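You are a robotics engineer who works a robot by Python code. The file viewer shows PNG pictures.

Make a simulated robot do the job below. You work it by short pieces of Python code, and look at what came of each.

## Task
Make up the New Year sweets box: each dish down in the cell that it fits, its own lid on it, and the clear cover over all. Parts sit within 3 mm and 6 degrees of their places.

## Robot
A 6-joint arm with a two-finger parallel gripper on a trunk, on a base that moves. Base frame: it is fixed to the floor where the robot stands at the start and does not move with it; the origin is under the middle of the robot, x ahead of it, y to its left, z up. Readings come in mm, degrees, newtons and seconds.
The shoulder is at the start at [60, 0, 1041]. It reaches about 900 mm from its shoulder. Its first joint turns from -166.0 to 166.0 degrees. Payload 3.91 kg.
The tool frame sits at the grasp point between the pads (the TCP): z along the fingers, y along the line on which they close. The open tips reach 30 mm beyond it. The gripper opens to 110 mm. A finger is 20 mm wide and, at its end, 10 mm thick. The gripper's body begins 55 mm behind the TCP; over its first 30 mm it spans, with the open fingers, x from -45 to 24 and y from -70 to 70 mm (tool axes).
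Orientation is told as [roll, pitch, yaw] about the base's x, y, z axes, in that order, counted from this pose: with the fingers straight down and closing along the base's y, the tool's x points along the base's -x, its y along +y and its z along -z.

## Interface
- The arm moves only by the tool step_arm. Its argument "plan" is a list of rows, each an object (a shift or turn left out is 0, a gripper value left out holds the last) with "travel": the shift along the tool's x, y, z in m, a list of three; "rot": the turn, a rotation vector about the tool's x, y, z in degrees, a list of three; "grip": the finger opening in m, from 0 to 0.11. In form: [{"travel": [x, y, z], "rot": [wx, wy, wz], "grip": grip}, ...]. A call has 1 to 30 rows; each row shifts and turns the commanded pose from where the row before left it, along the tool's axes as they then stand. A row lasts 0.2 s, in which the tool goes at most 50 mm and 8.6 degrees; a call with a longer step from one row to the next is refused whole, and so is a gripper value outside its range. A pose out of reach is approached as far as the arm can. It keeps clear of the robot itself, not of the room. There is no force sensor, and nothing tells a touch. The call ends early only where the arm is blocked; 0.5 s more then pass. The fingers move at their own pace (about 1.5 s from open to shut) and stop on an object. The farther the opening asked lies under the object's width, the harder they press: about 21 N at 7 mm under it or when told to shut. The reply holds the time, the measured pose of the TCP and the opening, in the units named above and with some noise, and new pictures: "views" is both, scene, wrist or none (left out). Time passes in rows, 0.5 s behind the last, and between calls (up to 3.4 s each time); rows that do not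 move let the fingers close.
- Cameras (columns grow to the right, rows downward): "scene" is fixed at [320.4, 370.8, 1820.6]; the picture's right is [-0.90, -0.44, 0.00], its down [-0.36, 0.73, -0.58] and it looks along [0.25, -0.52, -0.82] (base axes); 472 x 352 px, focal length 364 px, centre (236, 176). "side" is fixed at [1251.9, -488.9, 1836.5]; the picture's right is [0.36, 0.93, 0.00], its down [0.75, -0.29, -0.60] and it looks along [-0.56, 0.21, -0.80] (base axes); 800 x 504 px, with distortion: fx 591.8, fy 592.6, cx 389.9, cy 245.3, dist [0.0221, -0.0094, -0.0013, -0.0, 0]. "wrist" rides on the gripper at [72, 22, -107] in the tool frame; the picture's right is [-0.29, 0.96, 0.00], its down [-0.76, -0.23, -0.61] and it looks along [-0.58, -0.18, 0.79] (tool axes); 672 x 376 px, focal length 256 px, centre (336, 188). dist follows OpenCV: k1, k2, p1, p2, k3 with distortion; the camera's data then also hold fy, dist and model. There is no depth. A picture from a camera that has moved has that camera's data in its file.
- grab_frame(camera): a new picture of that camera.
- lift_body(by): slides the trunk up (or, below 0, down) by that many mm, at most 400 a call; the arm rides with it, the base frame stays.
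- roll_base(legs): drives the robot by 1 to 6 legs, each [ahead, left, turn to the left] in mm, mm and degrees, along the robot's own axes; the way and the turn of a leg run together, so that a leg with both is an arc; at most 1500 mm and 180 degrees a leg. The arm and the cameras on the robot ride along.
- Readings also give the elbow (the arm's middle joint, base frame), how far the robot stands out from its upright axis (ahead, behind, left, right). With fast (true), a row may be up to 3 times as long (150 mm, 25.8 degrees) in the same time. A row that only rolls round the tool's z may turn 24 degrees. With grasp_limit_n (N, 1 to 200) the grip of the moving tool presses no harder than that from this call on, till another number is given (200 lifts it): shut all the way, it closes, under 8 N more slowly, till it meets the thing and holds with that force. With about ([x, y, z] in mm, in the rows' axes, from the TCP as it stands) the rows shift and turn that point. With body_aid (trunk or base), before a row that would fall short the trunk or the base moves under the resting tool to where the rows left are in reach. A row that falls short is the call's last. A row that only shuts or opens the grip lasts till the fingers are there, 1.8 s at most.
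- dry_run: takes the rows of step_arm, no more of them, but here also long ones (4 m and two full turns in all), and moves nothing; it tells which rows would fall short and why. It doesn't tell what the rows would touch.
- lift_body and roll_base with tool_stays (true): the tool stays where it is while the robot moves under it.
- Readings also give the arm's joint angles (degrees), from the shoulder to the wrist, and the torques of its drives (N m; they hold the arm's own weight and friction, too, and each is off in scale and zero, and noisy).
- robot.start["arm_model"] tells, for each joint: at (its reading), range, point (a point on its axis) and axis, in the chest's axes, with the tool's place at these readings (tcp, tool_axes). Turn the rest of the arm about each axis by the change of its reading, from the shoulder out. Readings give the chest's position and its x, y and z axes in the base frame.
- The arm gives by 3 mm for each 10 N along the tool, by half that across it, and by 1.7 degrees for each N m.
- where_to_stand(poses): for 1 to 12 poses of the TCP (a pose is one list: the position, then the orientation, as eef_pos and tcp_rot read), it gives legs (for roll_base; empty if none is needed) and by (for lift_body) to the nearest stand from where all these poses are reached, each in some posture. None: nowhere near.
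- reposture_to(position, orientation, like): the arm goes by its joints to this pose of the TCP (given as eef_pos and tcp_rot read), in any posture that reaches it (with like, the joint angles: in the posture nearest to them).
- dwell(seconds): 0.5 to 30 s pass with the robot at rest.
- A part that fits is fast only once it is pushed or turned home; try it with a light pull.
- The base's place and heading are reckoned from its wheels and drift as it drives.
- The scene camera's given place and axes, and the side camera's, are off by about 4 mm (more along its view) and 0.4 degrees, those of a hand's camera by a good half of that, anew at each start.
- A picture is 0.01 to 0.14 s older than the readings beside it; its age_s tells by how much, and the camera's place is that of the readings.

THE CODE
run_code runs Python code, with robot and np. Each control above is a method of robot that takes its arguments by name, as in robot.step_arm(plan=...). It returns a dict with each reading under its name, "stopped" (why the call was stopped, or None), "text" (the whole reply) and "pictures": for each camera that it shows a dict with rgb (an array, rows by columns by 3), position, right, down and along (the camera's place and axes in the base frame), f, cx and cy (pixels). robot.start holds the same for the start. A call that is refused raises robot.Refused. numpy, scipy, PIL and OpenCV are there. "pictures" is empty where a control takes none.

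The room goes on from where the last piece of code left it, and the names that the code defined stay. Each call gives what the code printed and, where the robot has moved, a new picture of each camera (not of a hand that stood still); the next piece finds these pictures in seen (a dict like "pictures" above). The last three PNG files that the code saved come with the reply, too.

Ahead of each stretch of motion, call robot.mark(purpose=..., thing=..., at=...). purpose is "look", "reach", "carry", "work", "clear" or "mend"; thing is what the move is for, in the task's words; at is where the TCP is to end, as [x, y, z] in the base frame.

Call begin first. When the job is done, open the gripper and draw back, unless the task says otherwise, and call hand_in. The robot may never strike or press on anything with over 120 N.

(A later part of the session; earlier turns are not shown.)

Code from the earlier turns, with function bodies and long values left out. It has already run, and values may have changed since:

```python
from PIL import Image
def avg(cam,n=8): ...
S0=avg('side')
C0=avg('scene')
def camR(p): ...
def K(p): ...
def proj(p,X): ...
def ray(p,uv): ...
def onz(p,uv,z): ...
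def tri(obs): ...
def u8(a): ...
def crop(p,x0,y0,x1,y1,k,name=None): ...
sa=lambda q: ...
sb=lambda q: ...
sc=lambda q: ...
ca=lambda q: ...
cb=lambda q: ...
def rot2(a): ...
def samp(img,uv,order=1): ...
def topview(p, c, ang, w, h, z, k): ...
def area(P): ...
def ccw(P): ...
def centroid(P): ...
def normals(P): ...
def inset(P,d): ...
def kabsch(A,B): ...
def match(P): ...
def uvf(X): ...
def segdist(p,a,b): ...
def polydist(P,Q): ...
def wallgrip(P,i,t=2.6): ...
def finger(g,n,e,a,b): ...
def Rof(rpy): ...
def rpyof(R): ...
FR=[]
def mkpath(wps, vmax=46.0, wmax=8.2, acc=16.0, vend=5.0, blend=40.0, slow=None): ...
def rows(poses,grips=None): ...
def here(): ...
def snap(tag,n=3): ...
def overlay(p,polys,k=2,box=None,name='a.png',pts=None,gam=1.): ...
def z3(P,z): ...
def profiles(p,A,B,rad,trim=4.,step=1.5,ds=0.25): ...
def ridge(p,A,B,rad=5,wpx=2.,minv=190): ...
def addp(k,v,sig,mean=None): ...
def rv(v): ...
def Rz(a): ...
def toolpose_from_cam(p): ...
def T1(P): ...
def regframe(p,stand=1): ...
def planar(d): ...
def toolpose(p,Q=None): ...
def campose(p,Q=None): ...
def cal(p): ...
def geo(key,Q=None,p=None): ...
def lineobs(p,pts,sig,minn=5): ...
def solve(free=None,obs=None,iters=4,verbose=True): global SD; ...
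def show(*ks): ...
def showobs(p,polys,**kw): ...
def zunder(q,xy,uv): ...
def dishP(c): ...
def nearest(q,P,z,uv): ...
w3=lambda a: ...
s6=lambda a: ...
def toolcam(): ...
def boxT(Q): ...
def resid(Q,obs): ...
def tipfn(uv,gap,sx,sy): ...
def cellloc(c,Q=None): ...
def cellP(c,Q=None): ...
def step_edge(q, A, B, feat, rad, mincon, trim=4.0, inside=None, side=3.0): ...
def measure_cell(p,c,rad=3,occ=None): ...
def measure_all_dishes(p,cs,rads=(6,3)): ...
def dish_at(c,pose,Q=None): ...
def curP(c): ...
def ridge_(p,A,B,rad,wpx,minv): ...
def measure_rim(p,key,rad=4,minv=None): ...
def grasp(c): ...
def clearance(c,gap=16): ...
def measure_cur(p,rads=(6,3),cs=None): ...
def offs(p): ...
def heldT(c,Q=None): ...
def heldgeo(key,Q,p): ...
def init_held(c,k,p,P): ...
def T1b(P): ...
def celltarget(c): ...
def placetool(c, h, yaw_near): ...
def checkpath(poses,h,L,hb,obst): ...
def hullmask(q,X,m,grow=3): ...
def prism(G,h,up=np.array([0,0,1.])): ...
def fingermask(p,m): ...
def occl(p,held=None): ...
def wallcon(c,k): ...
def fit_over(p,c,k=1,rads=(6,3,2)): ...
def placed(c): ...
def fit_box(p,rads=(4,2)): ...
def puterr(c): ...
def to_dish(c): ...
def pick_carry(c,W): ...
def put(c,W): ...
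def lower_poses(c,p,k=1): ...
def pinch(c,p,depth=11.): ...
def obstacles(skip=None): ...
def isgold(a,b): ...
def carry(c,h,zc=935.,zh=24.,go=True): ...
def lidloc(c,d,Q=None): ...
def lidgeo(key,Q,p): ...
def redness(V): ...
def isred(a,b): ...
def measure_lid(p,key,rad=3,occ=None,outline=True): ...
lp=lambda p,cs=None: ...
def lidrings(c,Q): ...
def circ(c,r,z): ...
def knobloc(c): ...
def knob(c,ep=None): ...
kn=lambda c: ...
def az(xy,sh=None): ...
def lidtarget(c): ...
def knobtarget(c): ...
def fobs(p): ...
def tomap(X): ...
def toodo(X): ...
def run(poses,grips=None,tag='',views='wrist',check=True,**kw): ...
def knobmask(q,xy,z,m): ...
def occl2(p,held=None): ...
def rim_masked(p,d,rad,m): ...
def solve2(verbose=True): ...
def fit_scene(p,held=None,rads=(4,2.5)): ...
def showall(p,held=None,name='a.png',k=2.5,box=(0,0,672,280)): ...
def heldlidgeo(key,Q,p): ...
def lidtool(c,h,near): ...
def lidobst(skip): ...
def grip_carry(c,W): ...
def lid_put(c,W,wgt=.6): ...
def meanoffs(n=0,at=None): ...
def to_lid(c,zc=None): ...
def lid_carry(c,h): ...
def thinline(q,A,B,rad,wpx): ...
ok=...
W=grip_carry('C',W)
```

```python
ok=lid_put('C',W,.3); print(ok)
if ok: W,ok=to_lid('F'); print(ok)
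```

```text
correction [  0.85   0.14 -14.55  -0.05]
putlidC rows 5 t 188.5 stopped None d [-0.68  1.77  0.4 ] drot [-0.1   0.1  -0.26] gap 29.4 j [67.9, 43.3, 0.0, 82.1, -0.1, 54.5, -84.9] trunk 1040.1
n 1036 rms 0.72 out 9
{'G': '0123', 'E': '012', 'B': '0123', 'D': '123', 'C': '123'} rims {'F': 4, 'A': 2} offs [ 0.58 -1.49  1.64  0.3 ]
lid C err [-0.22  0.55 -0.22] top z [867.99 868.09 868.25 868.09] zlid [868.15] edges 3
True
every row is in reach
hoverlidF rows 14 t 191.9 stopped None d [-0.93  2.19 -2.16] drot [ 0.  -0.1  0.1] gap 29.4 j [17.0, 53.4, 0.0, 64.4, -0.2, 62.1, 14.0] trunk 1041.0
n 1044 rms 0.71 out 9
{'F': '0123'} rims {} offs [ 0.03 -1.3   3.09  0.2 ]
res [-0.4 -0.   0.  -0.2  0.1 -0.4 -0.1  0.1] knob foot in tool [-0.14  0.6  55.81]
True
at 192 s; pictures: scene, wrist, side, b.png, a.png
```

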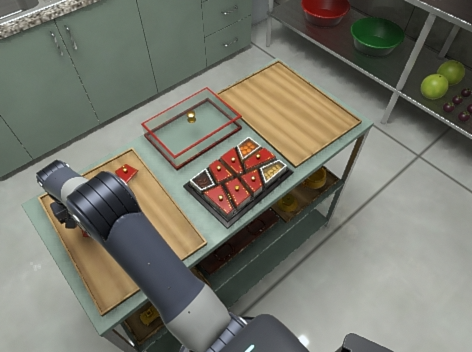

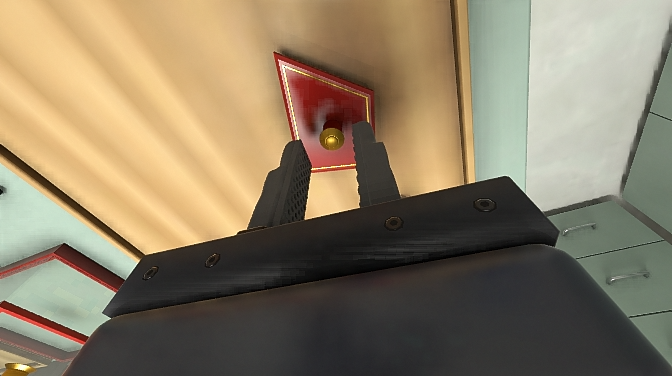

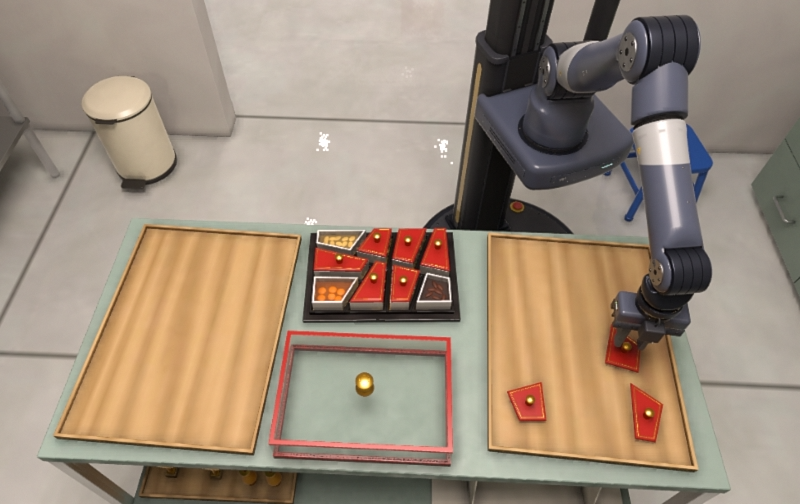

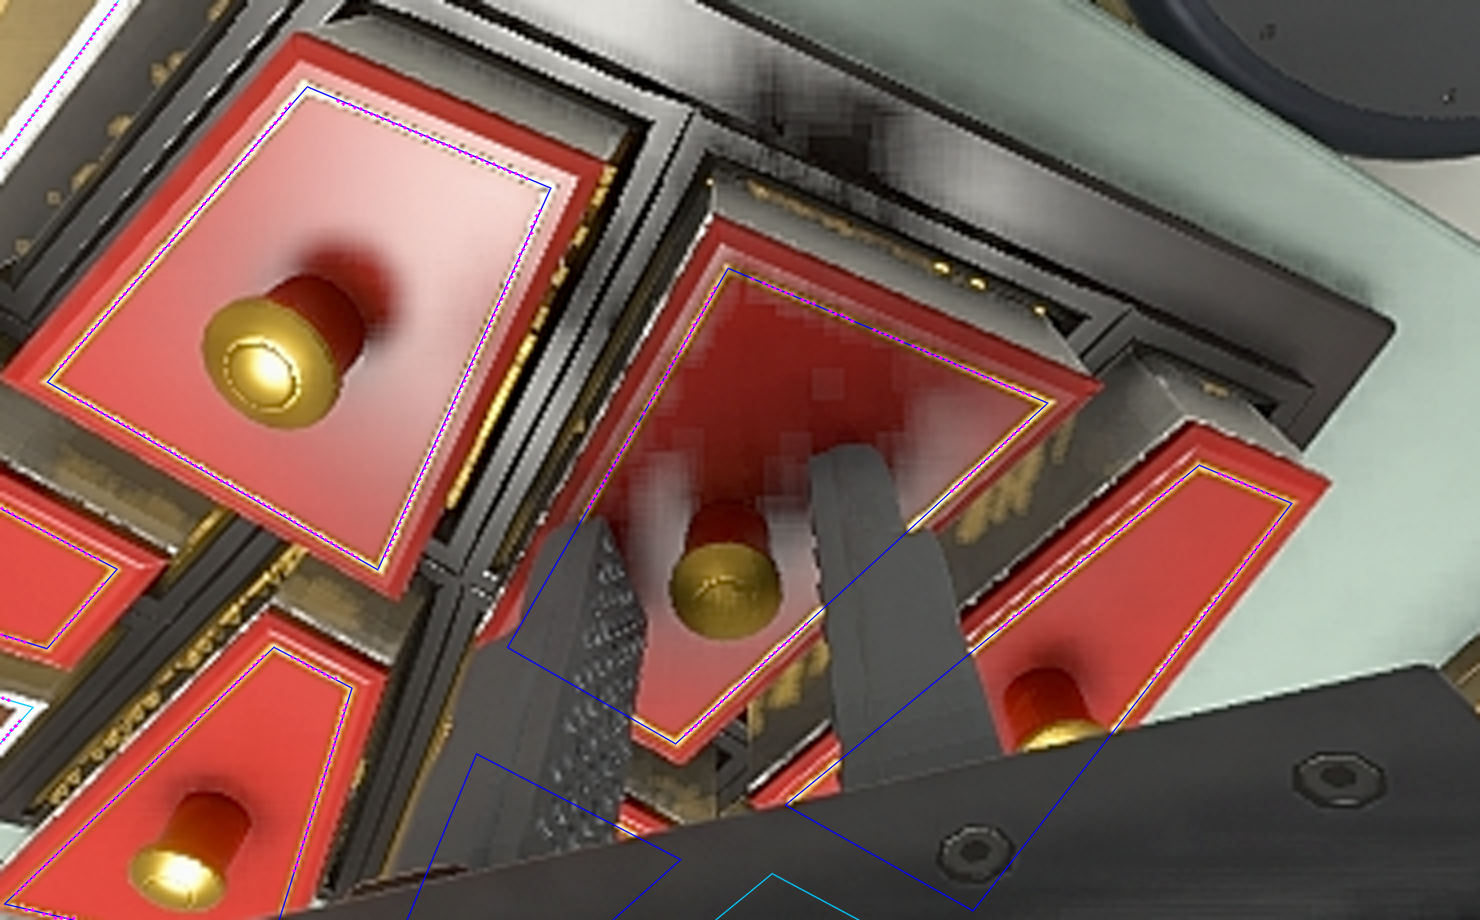

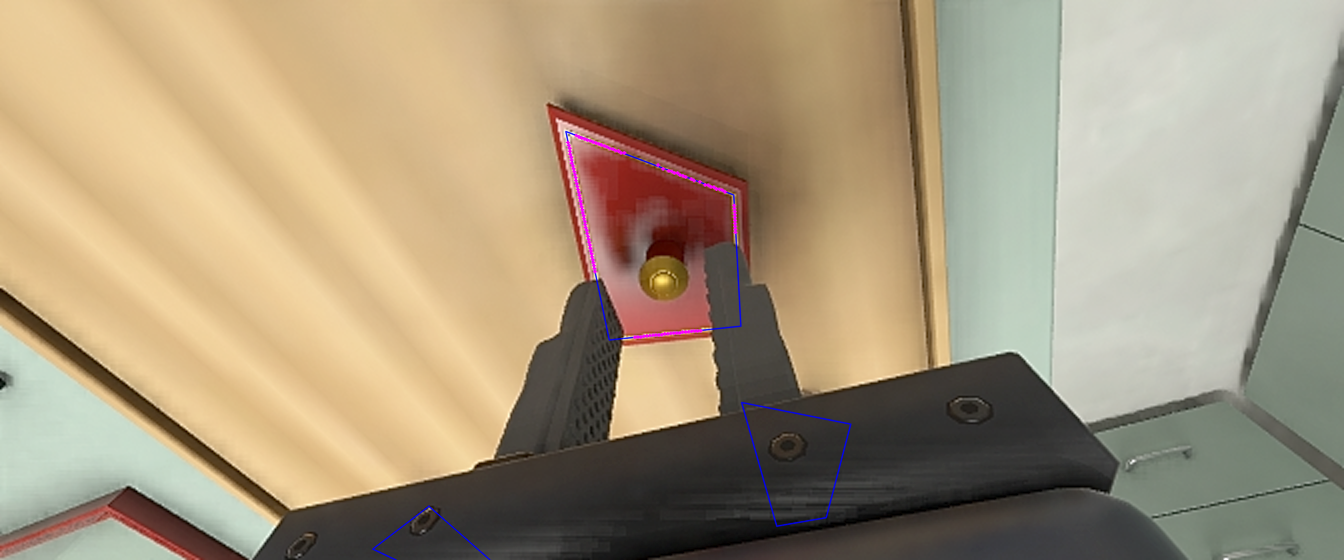

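```python
W=grip_carry('F',W)
```

```text
griplidF rows 4 t 193.5 stopped None d [ 0.16  3.13 -2.07] drot [-0.1  0.   0.1] gap 14.7 j [16.9, 55.5, 0.0, 64.8, -0.2, 59.7, 14.1] trunk 1041.0
(14.0, 'E', array([ 637., -363.,  917., -101.])) every row is in reach 16
overlidF rows 16 t 197.7 stopped None d [ 0.96  3.63 -1.24] drot [ 0.1  -0.2   0.11] gap 14.7 j [70.2, 70.7, 0.0, 25.8, 0.0, 83.3, 31.6] trunk 1040.5
n 1076 rms 0.71 out 9
{'G': '03', 'E': '0123', 'B': '03', 'held': '012'} rims {'F': 1, 'A': 4} offs [-0.29 -2.54  2.1   0.19]
planned [ 0.    0.   33.5   0.    0.   80.37]
  heldlidF [-0.42  0.1  33.7   0.13 -0.18 80.47] +- [0.25 0.12 0.55 1.44 1.67 0.51]
off target [-0.26 -0.47] -0.02
at 198 s; pictures: scene, wrist, side, c.png
```

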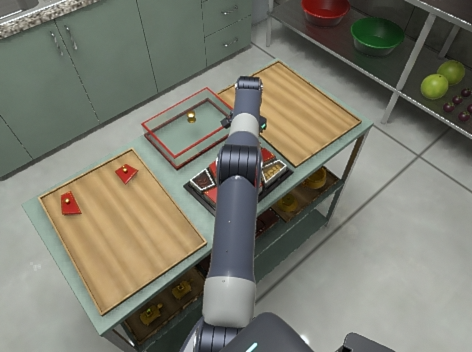

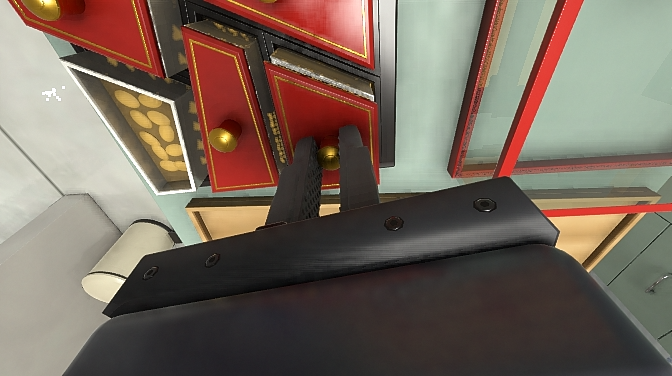

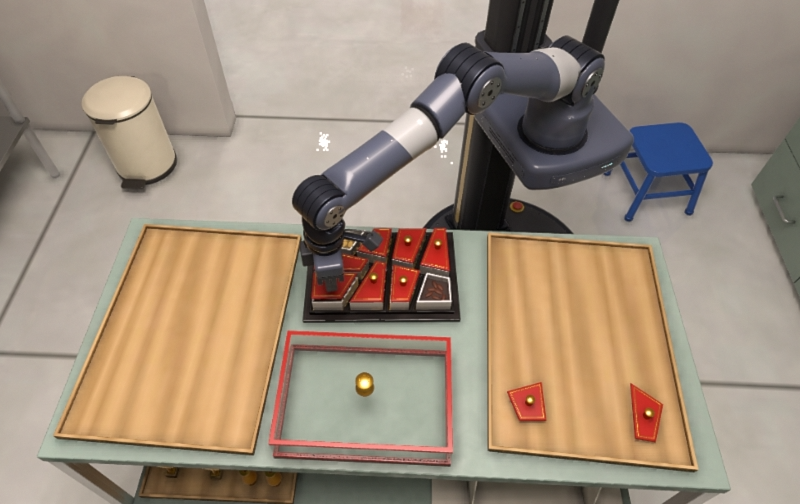

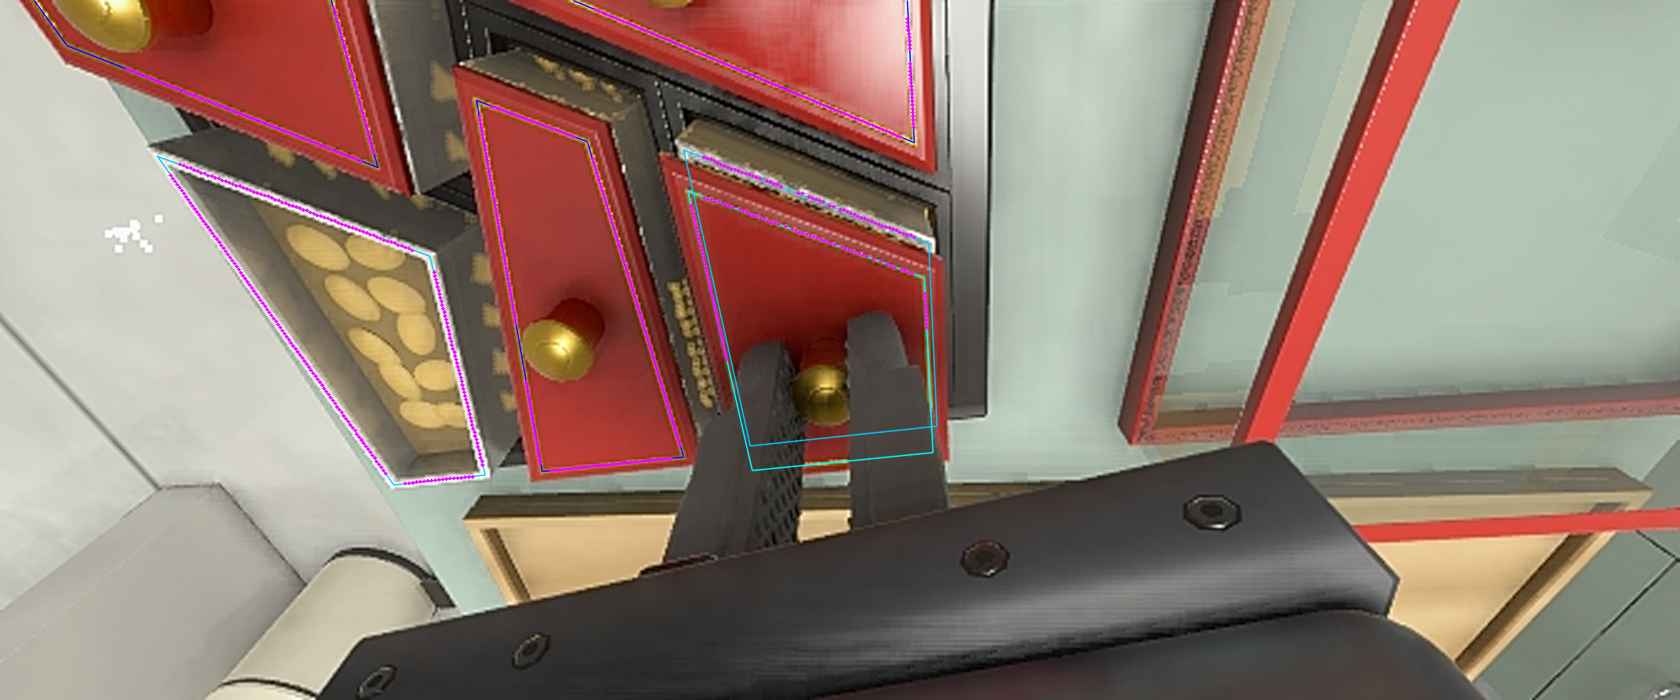

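```python
ok=lid_put('F',W,.4); print(ok)
if ok: W,ok=to_lid('I'); print(ok)
```

```text
correction [ -0.13   0.01 -13.79  -0.07]
putlidF rows 5 t 199.0 stopped None d [-0.07  3.91  0.65] drot [ 0.1  -0.1   0.18] gap 29.5 j [70.2, 71.4, 0.0, 26.6, 0.0, 81.9, 31.6] trunk 1040.5
n 1106 rms 0.7 out 9
{'G': '03', 'E': '0123', 'B': '03', 'F': '123'} rims {'A': 4} offs [ 0.45 -2.9   0.77  0.1 ]
lid F err [-0.16  0.82 -0.3 ] top z [868.27 868.28 868.29 868.28] zlid [868.16] edges 3
True
every row is in reach
hoverlidI rows 13 t 202.7 stopped None d [0.19 1.77 0.4 ] drot [-0.1  0.1  0.2] gap 29.5 j [34.1, 74.2, 0.0, 22.0, 0.0, 83.8, 76.7] trunk 1040.1
n 1116 rms 0.69 out 9
{'I': '0123', 'D': '1'} rims {} offs [ 0.33 -2.07 -0.01  0.05]
res [ 0.2  0.4  0.2  0.4 -0.  -0.1  0.5 -0.6] knob foot in tool [-0.49  0.76 59.15]
True
at 203 s; pictures: scene, wrist, side, b.png, a.png
```

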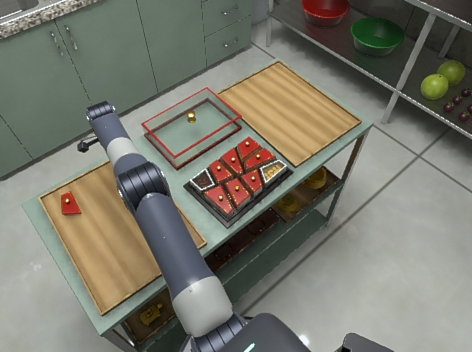

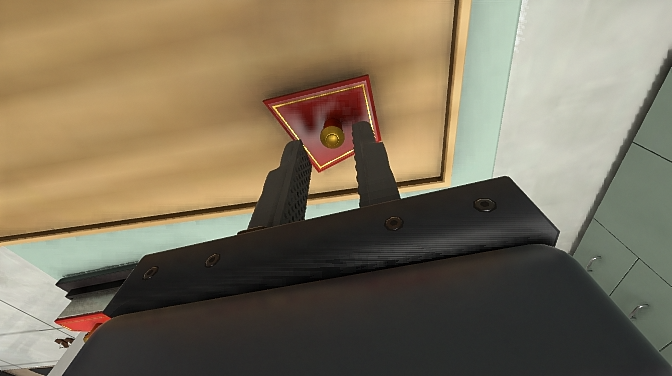

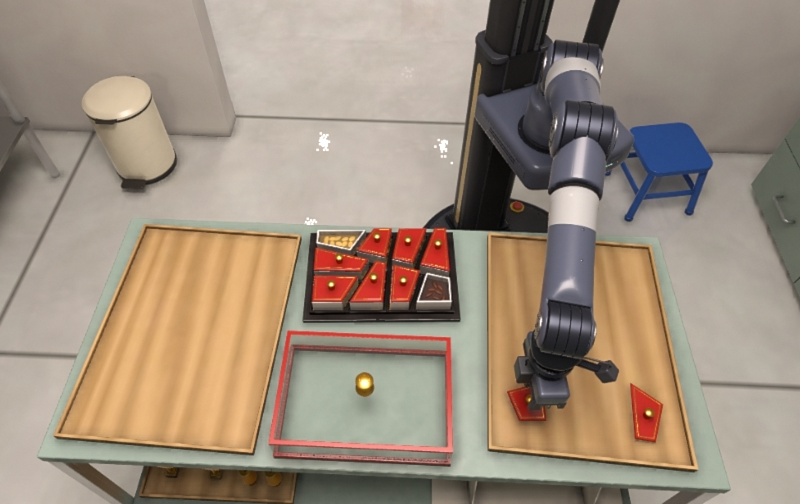

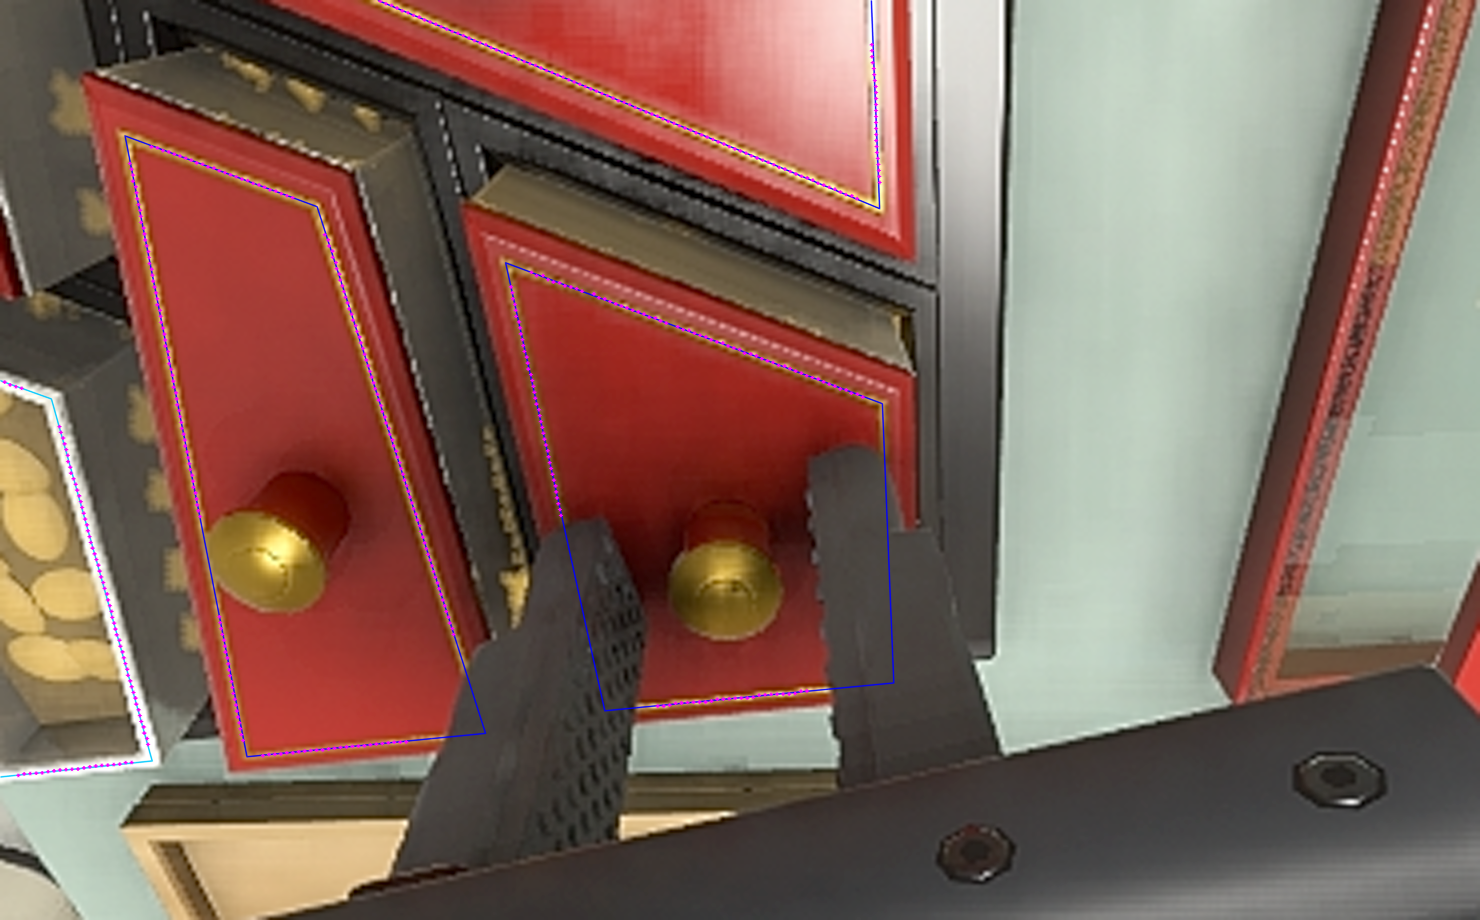

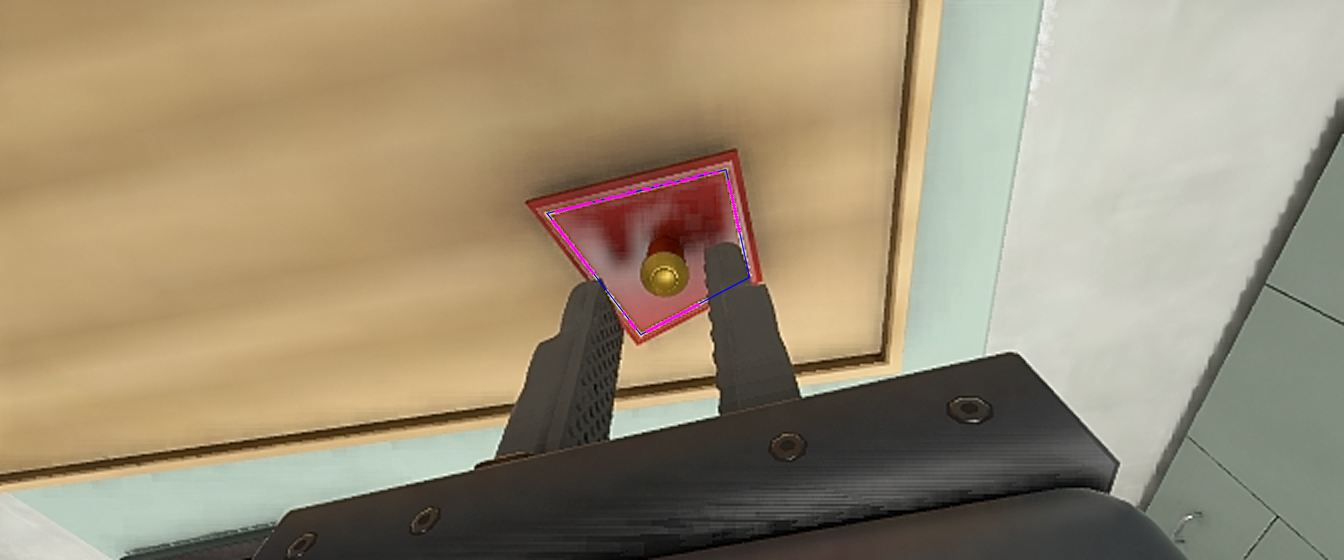

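```python
W=grip_carry('I',W)
```

```text
griplidI rows 4 t 204.4 stopped None d [-0.75  3.19 -1.32] drot [-0.2  0.1  0.2] gap 14.4 j [34.1, 76.1, 0.0, 22.8, 0.0, 81.2, 76.7] trunk 1040.1
(13.1, 'H', array([ 707., -174.,  917.,   55.])) every row is in reach 24
overlidI rows 24 t 209.6 stopped None d [ 1.03  0.89 -0.49] drot [0.1  0.3  0.03] gap 14.4 j [55.7, 47.6, 0.0, 70.5, -0.3, 61.9, -109.4] trunk 1040.5
n 1140 rms 0.69 out 9
{'H': '0123', 'D': '0123', 'held': '023'} rims {'I': 1} offs [-0.96 -0.9  -0.31  0.06]
planned [  0.     0.    33.5    0.     0.   284.76]
  heldlidI [ -0.26   0.06  33.15  -0.31   0.31 284.59] +- [0.27 0.11 0.56 1.16 1.48 0.43]
off target [-1.03  0.58] 0.14
at 210 s; pictures: scene, wrist, side, c.png
```

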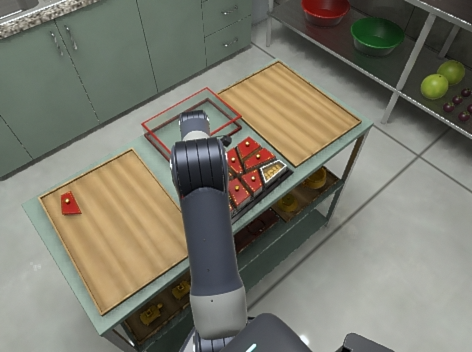

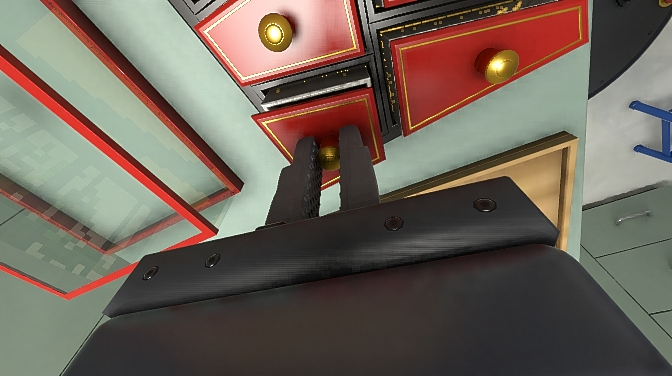

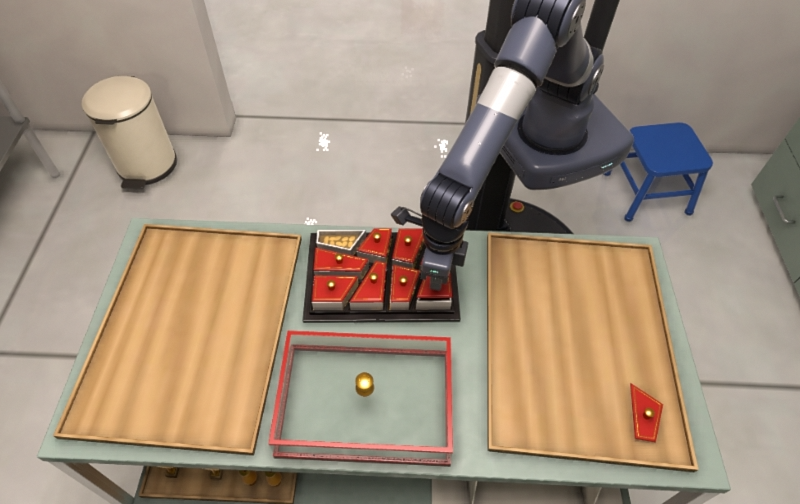

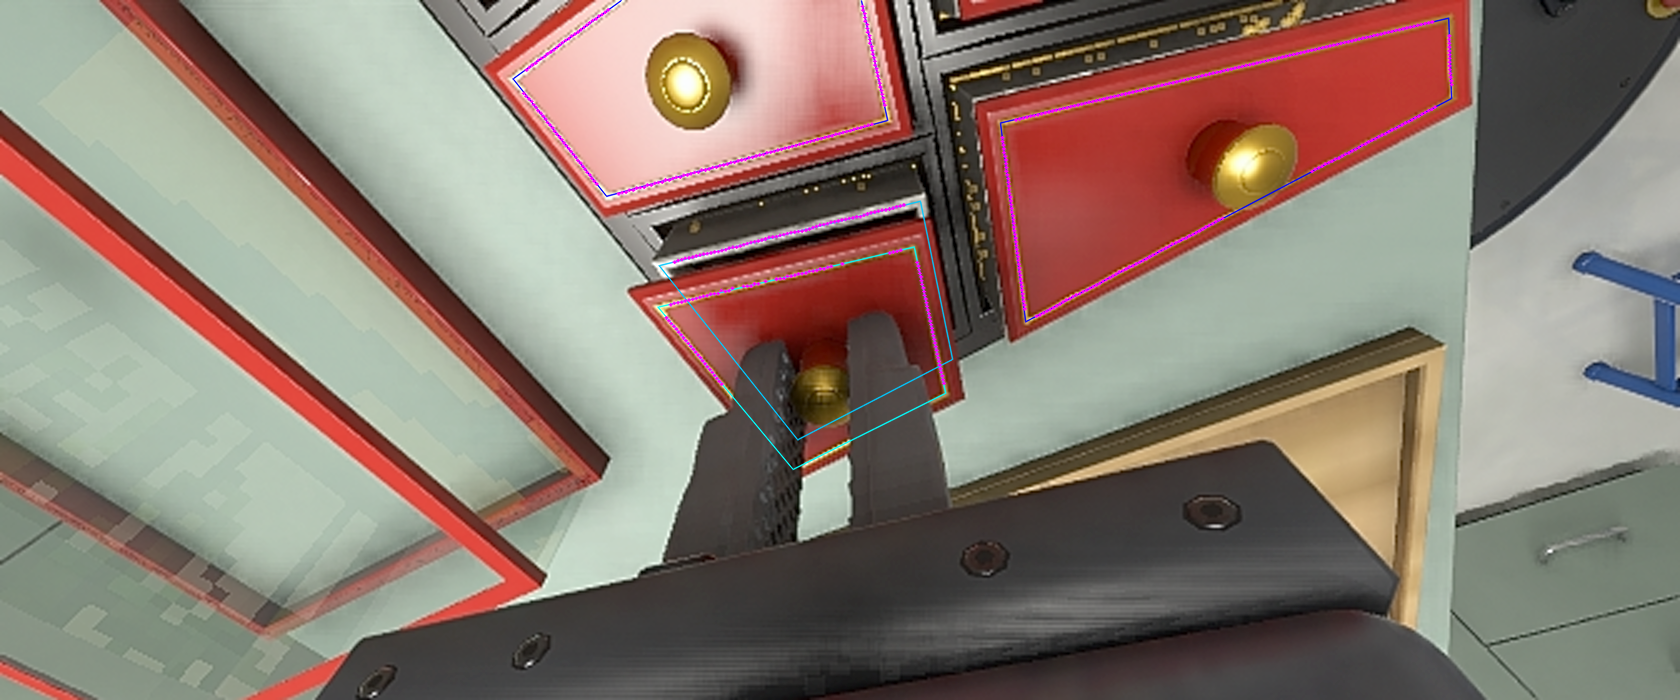

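```python
ok=lid_put('I',W,.35); print(ok)
if ok: W,ok=to_lid('A'); print(ok)
```

```text
correction [ -0.47   0.08 -15.39   0.16]
putlidI rows 5 t 211.3 stopped None d [1.14 2.69 0.01] drot [ 0.   -0.3  -0.13] gap 29.7 j [55.9, 48.8, 0.0, 71.4, 0.3, 59.8, -109.8] trunk 1040.5
n 1164 rms 0.68 out 9
{'H': '0123', 'D': '0123', 'I': '0123'} rims {} offs [-0.13 -1.86  0.17  0.32]
lid I err [-0.65 -0.03 -0.12] top z [868.18 868.13 868.3  868.37] zlid [868.16] edges 4
True
every row is in reach
hoverlidA rows 13 t 214.9 stopped None d [-0.26  3.35  1.33] drot [-0.1  0.2  0. ] gap 29.7 j [17.1, 77.2, 0.0, 15.9, -0.2, 86.8, -76.0] trunk 1040.5
n 1172 rms 0.68 out 9
{'A': '0123'} rims {} offs [-0.13 -2.3  -0.27  0.23]
res [-0.6 -0.6 -0.3 -0.1 -0.6 -0.  -0.   0.1] knob foot in tool [ 0.22 -0.32 59.49]
True
at 215 s; pictures: scene, wrist, side, b.png, a.png
```

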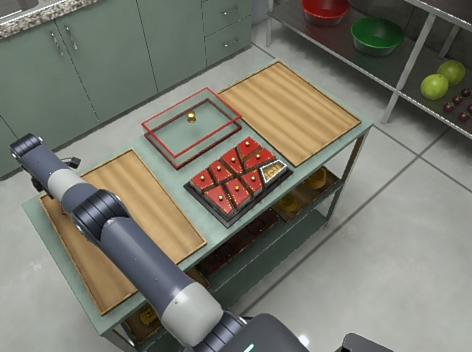

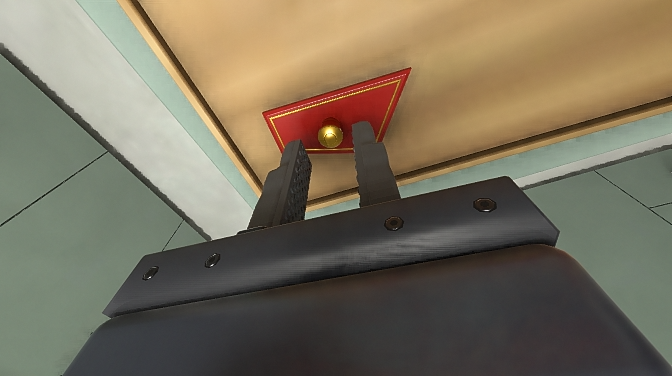

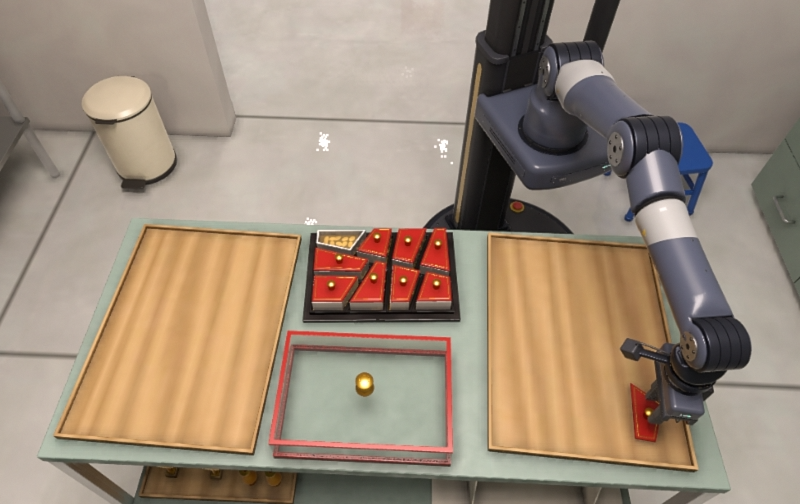

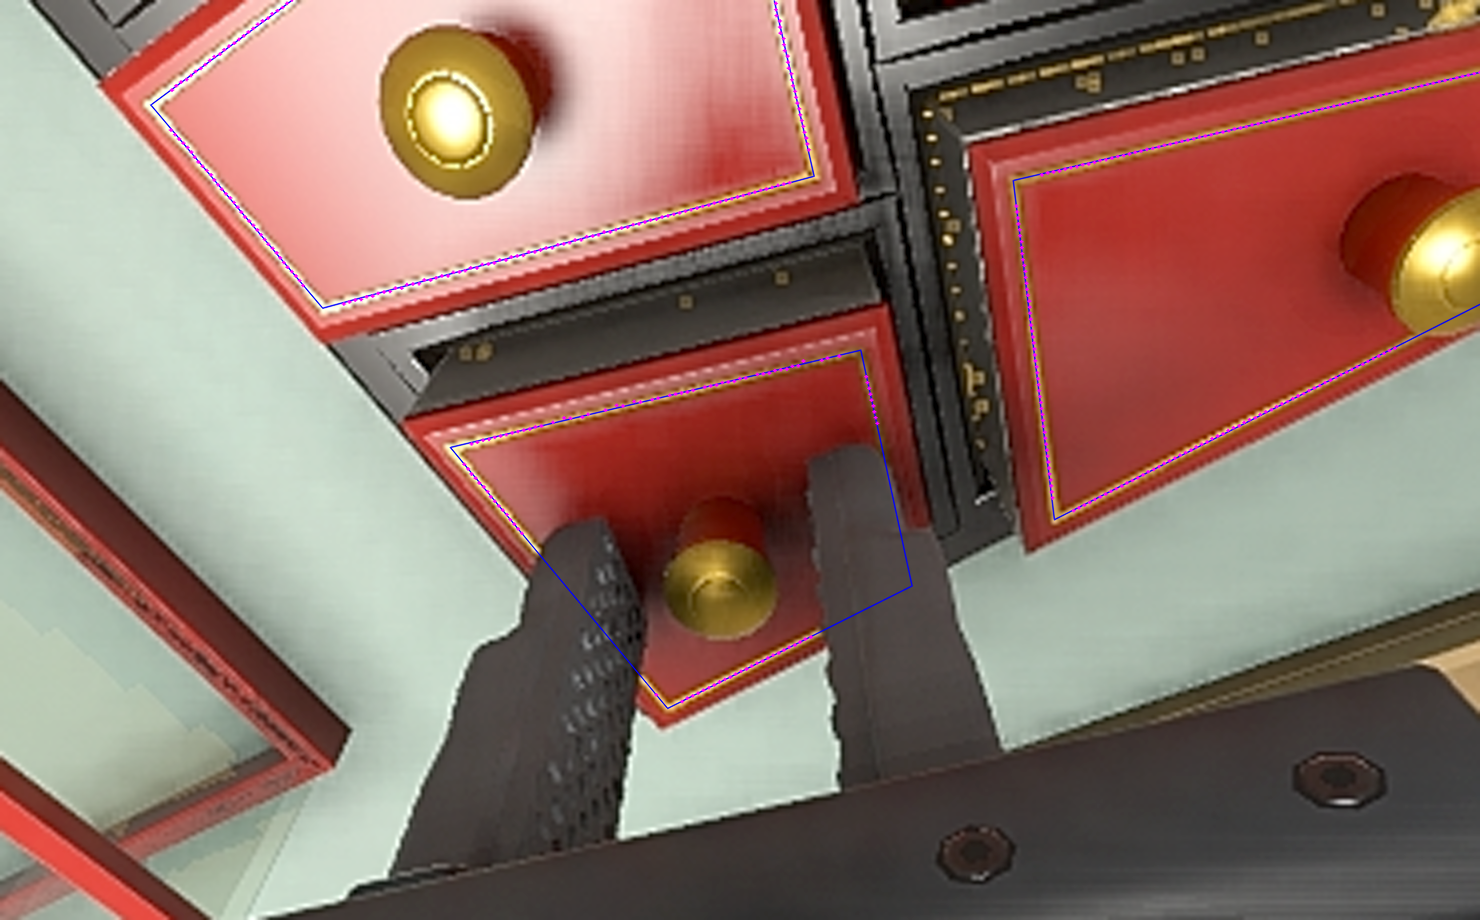

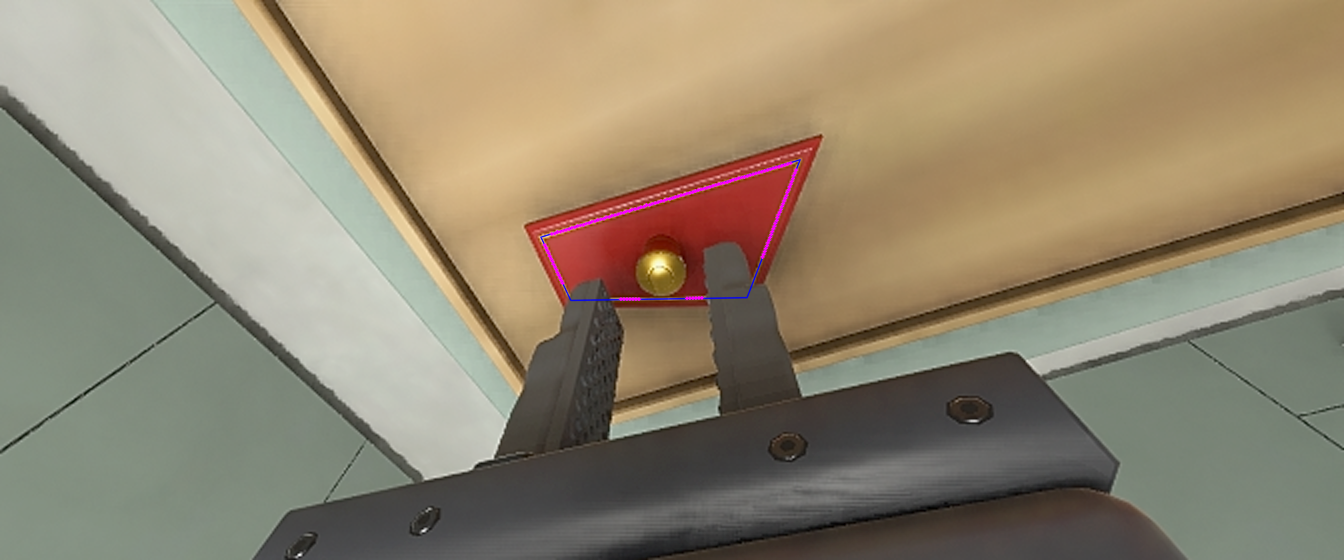

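```python
W=grip_carry('A',W)
```

```text
griplidA rows 4 t 216.3 stopped None d [1.18 1.83 0.72] drot [0.2 0.2 0. ] gap 14.7 j [17.2, 79.4, 0.0, 15.7, -0.2, 84.9, -76.1] trunk 1040.5
(13.4, 'E', array([ 522., -314.,  917.,  -20.])) every row is in reach 18
overlidA rows 18 t 220.9 stopped None d [2.58 2.84 0.  ] drot [0.2  0.2  0.27] gap 14.7 j [78.8, 55.6, 0.0, 55.5, 0.0, 69.1, -58.2] trunk 1041.2
n 1208 rms 0.69 out 10
{'E': '2', 'B': '0123', 'D': '03', 'C': '0123', 'I': '123', 'held': '123'} rims {'A': 1} offs [-2.81 -2.04  0.42 -0.17]
planned [ 0.    0.   33.5   0.    0.   -0.32]
  heldlidA [-0.13 -0.01 33.65 -0.   -0.1  -0.23] +- [0.26 0.21 0.4  1.11 1.15 0.44]
off target [-2.83 -0.2 ] -0.41
at 221 s; pictures: scene, wrist, side, c.png
```

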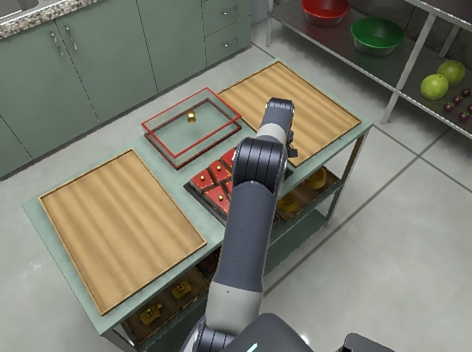

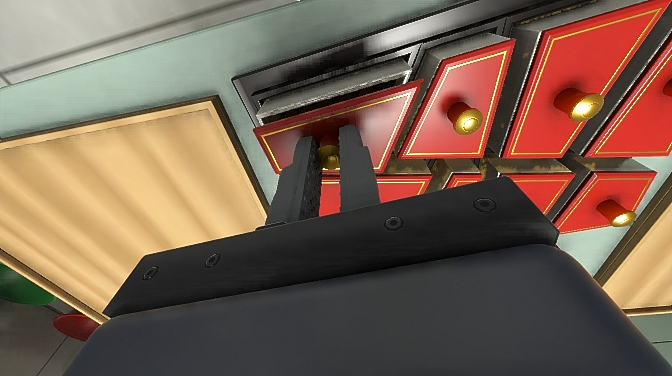

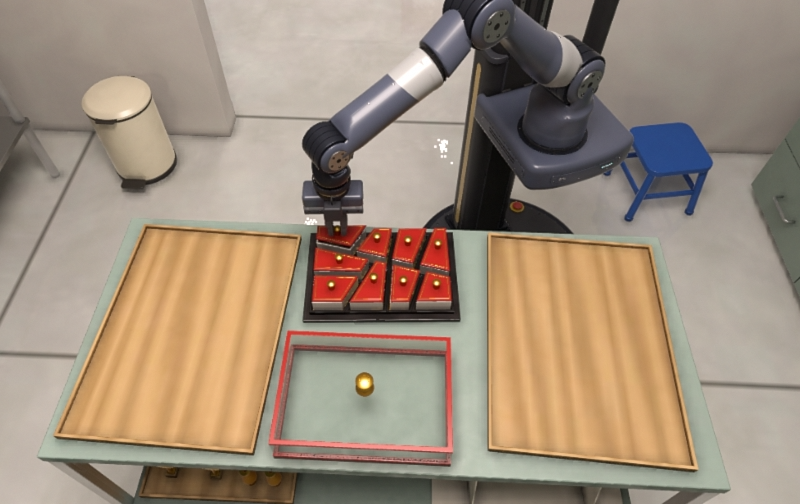

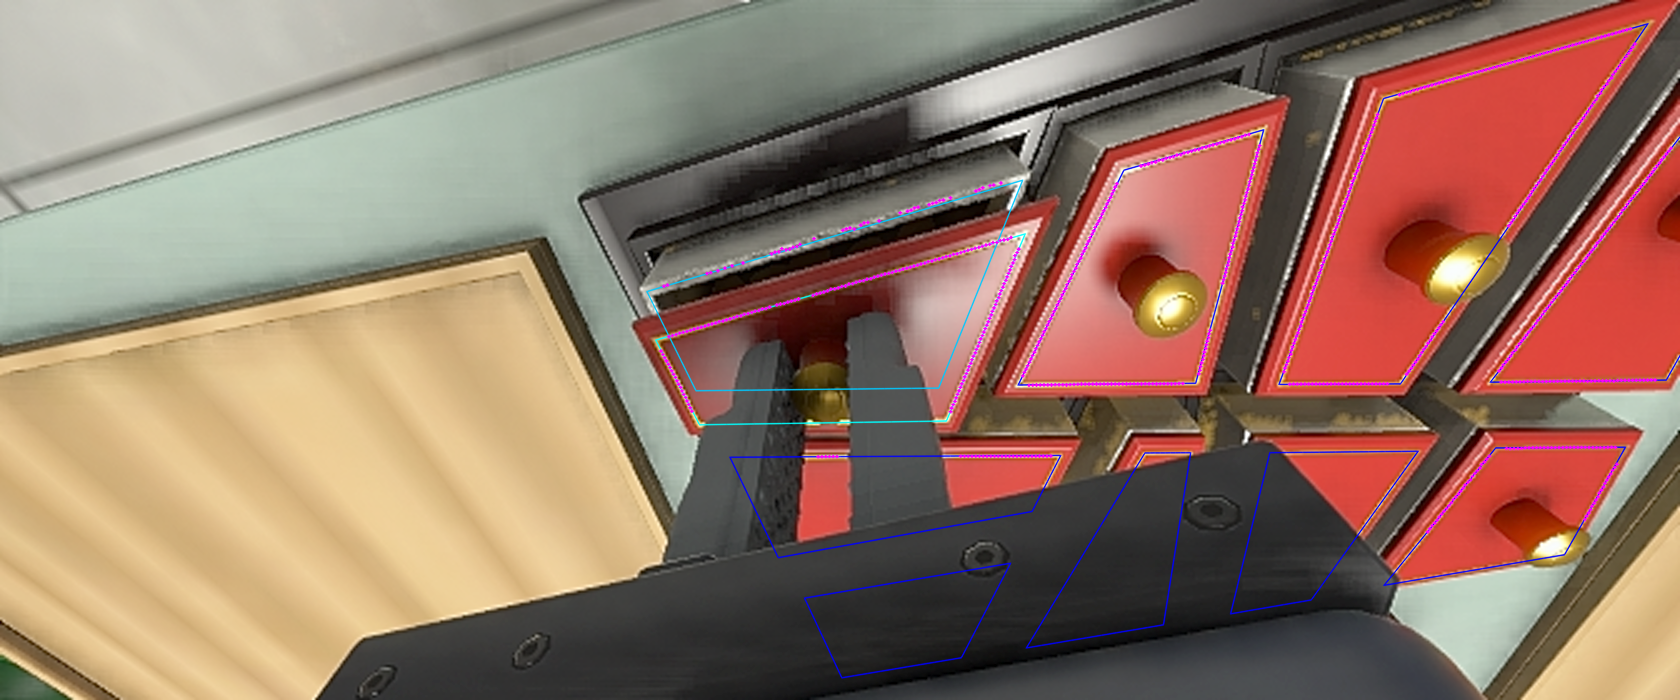

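```python
ok=lid_put('A',W,.25); print(ok)
S3=avg('side',4); S3['cam']='side'; S3['id']='S3'
print('cover unchanged',np.abs(S3['rgb'][325:470,265:460]-S0['rgb'][325:470,265:460]).mean())
qs,qc=cal(S0),cal(C0)
for n,a,b in [('box',(305,138),(980,733)),('box',(1156,134),(586,1066)),('box',(1201,660),(320,817)),('box',(258,662),(713,526)),
 ('covtop',(167,724),(672,398)),('covtop',(1144,765),(268,648)),('covtop',(1158,1455),(68,445)),('covtop',(53,1408),(462,222)),('covknob',(628,1028),(367,388)),
 ('covbot',(80,1485),(466,292)),('covbot',(1145,1533),(85,513))]:
    print(n,*tri([(qs,sb(a)),(qc,ca(b))]))
fr={p['tag']:p for p in FR}
a=crop(fr['putF'],10,285,130,376,7); b=crop(fr['putlidH'],552,240,672,331,7); Image.fromarray(np.hstack([a,b])).save('a.png')
im=crop(FR[1],500,90,672,230,8); Image.fromarray(u8(255*(im/255.)**.7)).save('c.png')
```

```text
correction [ -0.97  -0.02 -14.5   -0.19]
putlidA rows 5 t 222.2 stopped None d [-0.66  3.8   0.6 ] drot [ 0.   -0.1   0.16] gap 29.9 j [79.2, 56.5, 0.0, 56.6, 0.2, 66.8, -58.3] trunk 1041.2
n 1246 rms 0.68 out 10
{'H': '12', 'E': '2', 'B': '0123', 'D': '03', 'C': '0123', 'I': '123', 'A': '123'} rims {} offs [-0.08 -2.49  1.09  0.05]
lid A err [-0.42  0.96 -0.12] top z [868.36 868.26 867.87 868.18] zlid [868.16] edges 3
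True
cover unchanged 1.0871588564692014
box [ 463.03 -354.94  828.11] [array([0.38, 0.23]), array([ 0.24, -0.14])]
box [570.08 -71.44 829.9 ] [array([-0.31, -0.13]), array([-0.22,  0.1 ])]
box [ 769.48 -146.26  826.89] [array([-0.15, -0.06]), array([-0.09,  0.03])]
box [ 662.36 -430.1   827.88] [array([0.12, 0.06]), array([ 0.06, -0.04])]
covtop [ 706.52 -464.39  885.23] [array([-0.04, -0.02]), array([-0.02,  0.01])]
covtop [ 824.3  -197.51  887.11] [array([-0.44, -0.17]), array([-0.24,  0.09])]
covtop [1009.65 -277.96  885.32] [array([-0.45, -0.18]), array([-0.21,  0.06])]
covtop [ 893.2  -546.5   885.46] [array([-0.55, -0.28]), array([-0.23,  0.12])]
covknob [ 858.65 -371.31  912.13] [array([-0.33, -0.15]), array([-0.16,  0.07])]
covbot [ 894.74 -548.11  825.18] [array([0.1 , 0.05]), array([ 0.04, -0.02])]
covbot [1012.39 -277.36  825.31] [array([-0.37, -0.15]), array([-0.17,  0.05])]
at 222 s; pictures: scene, wrist, side, b.png, a.png, c.png
```

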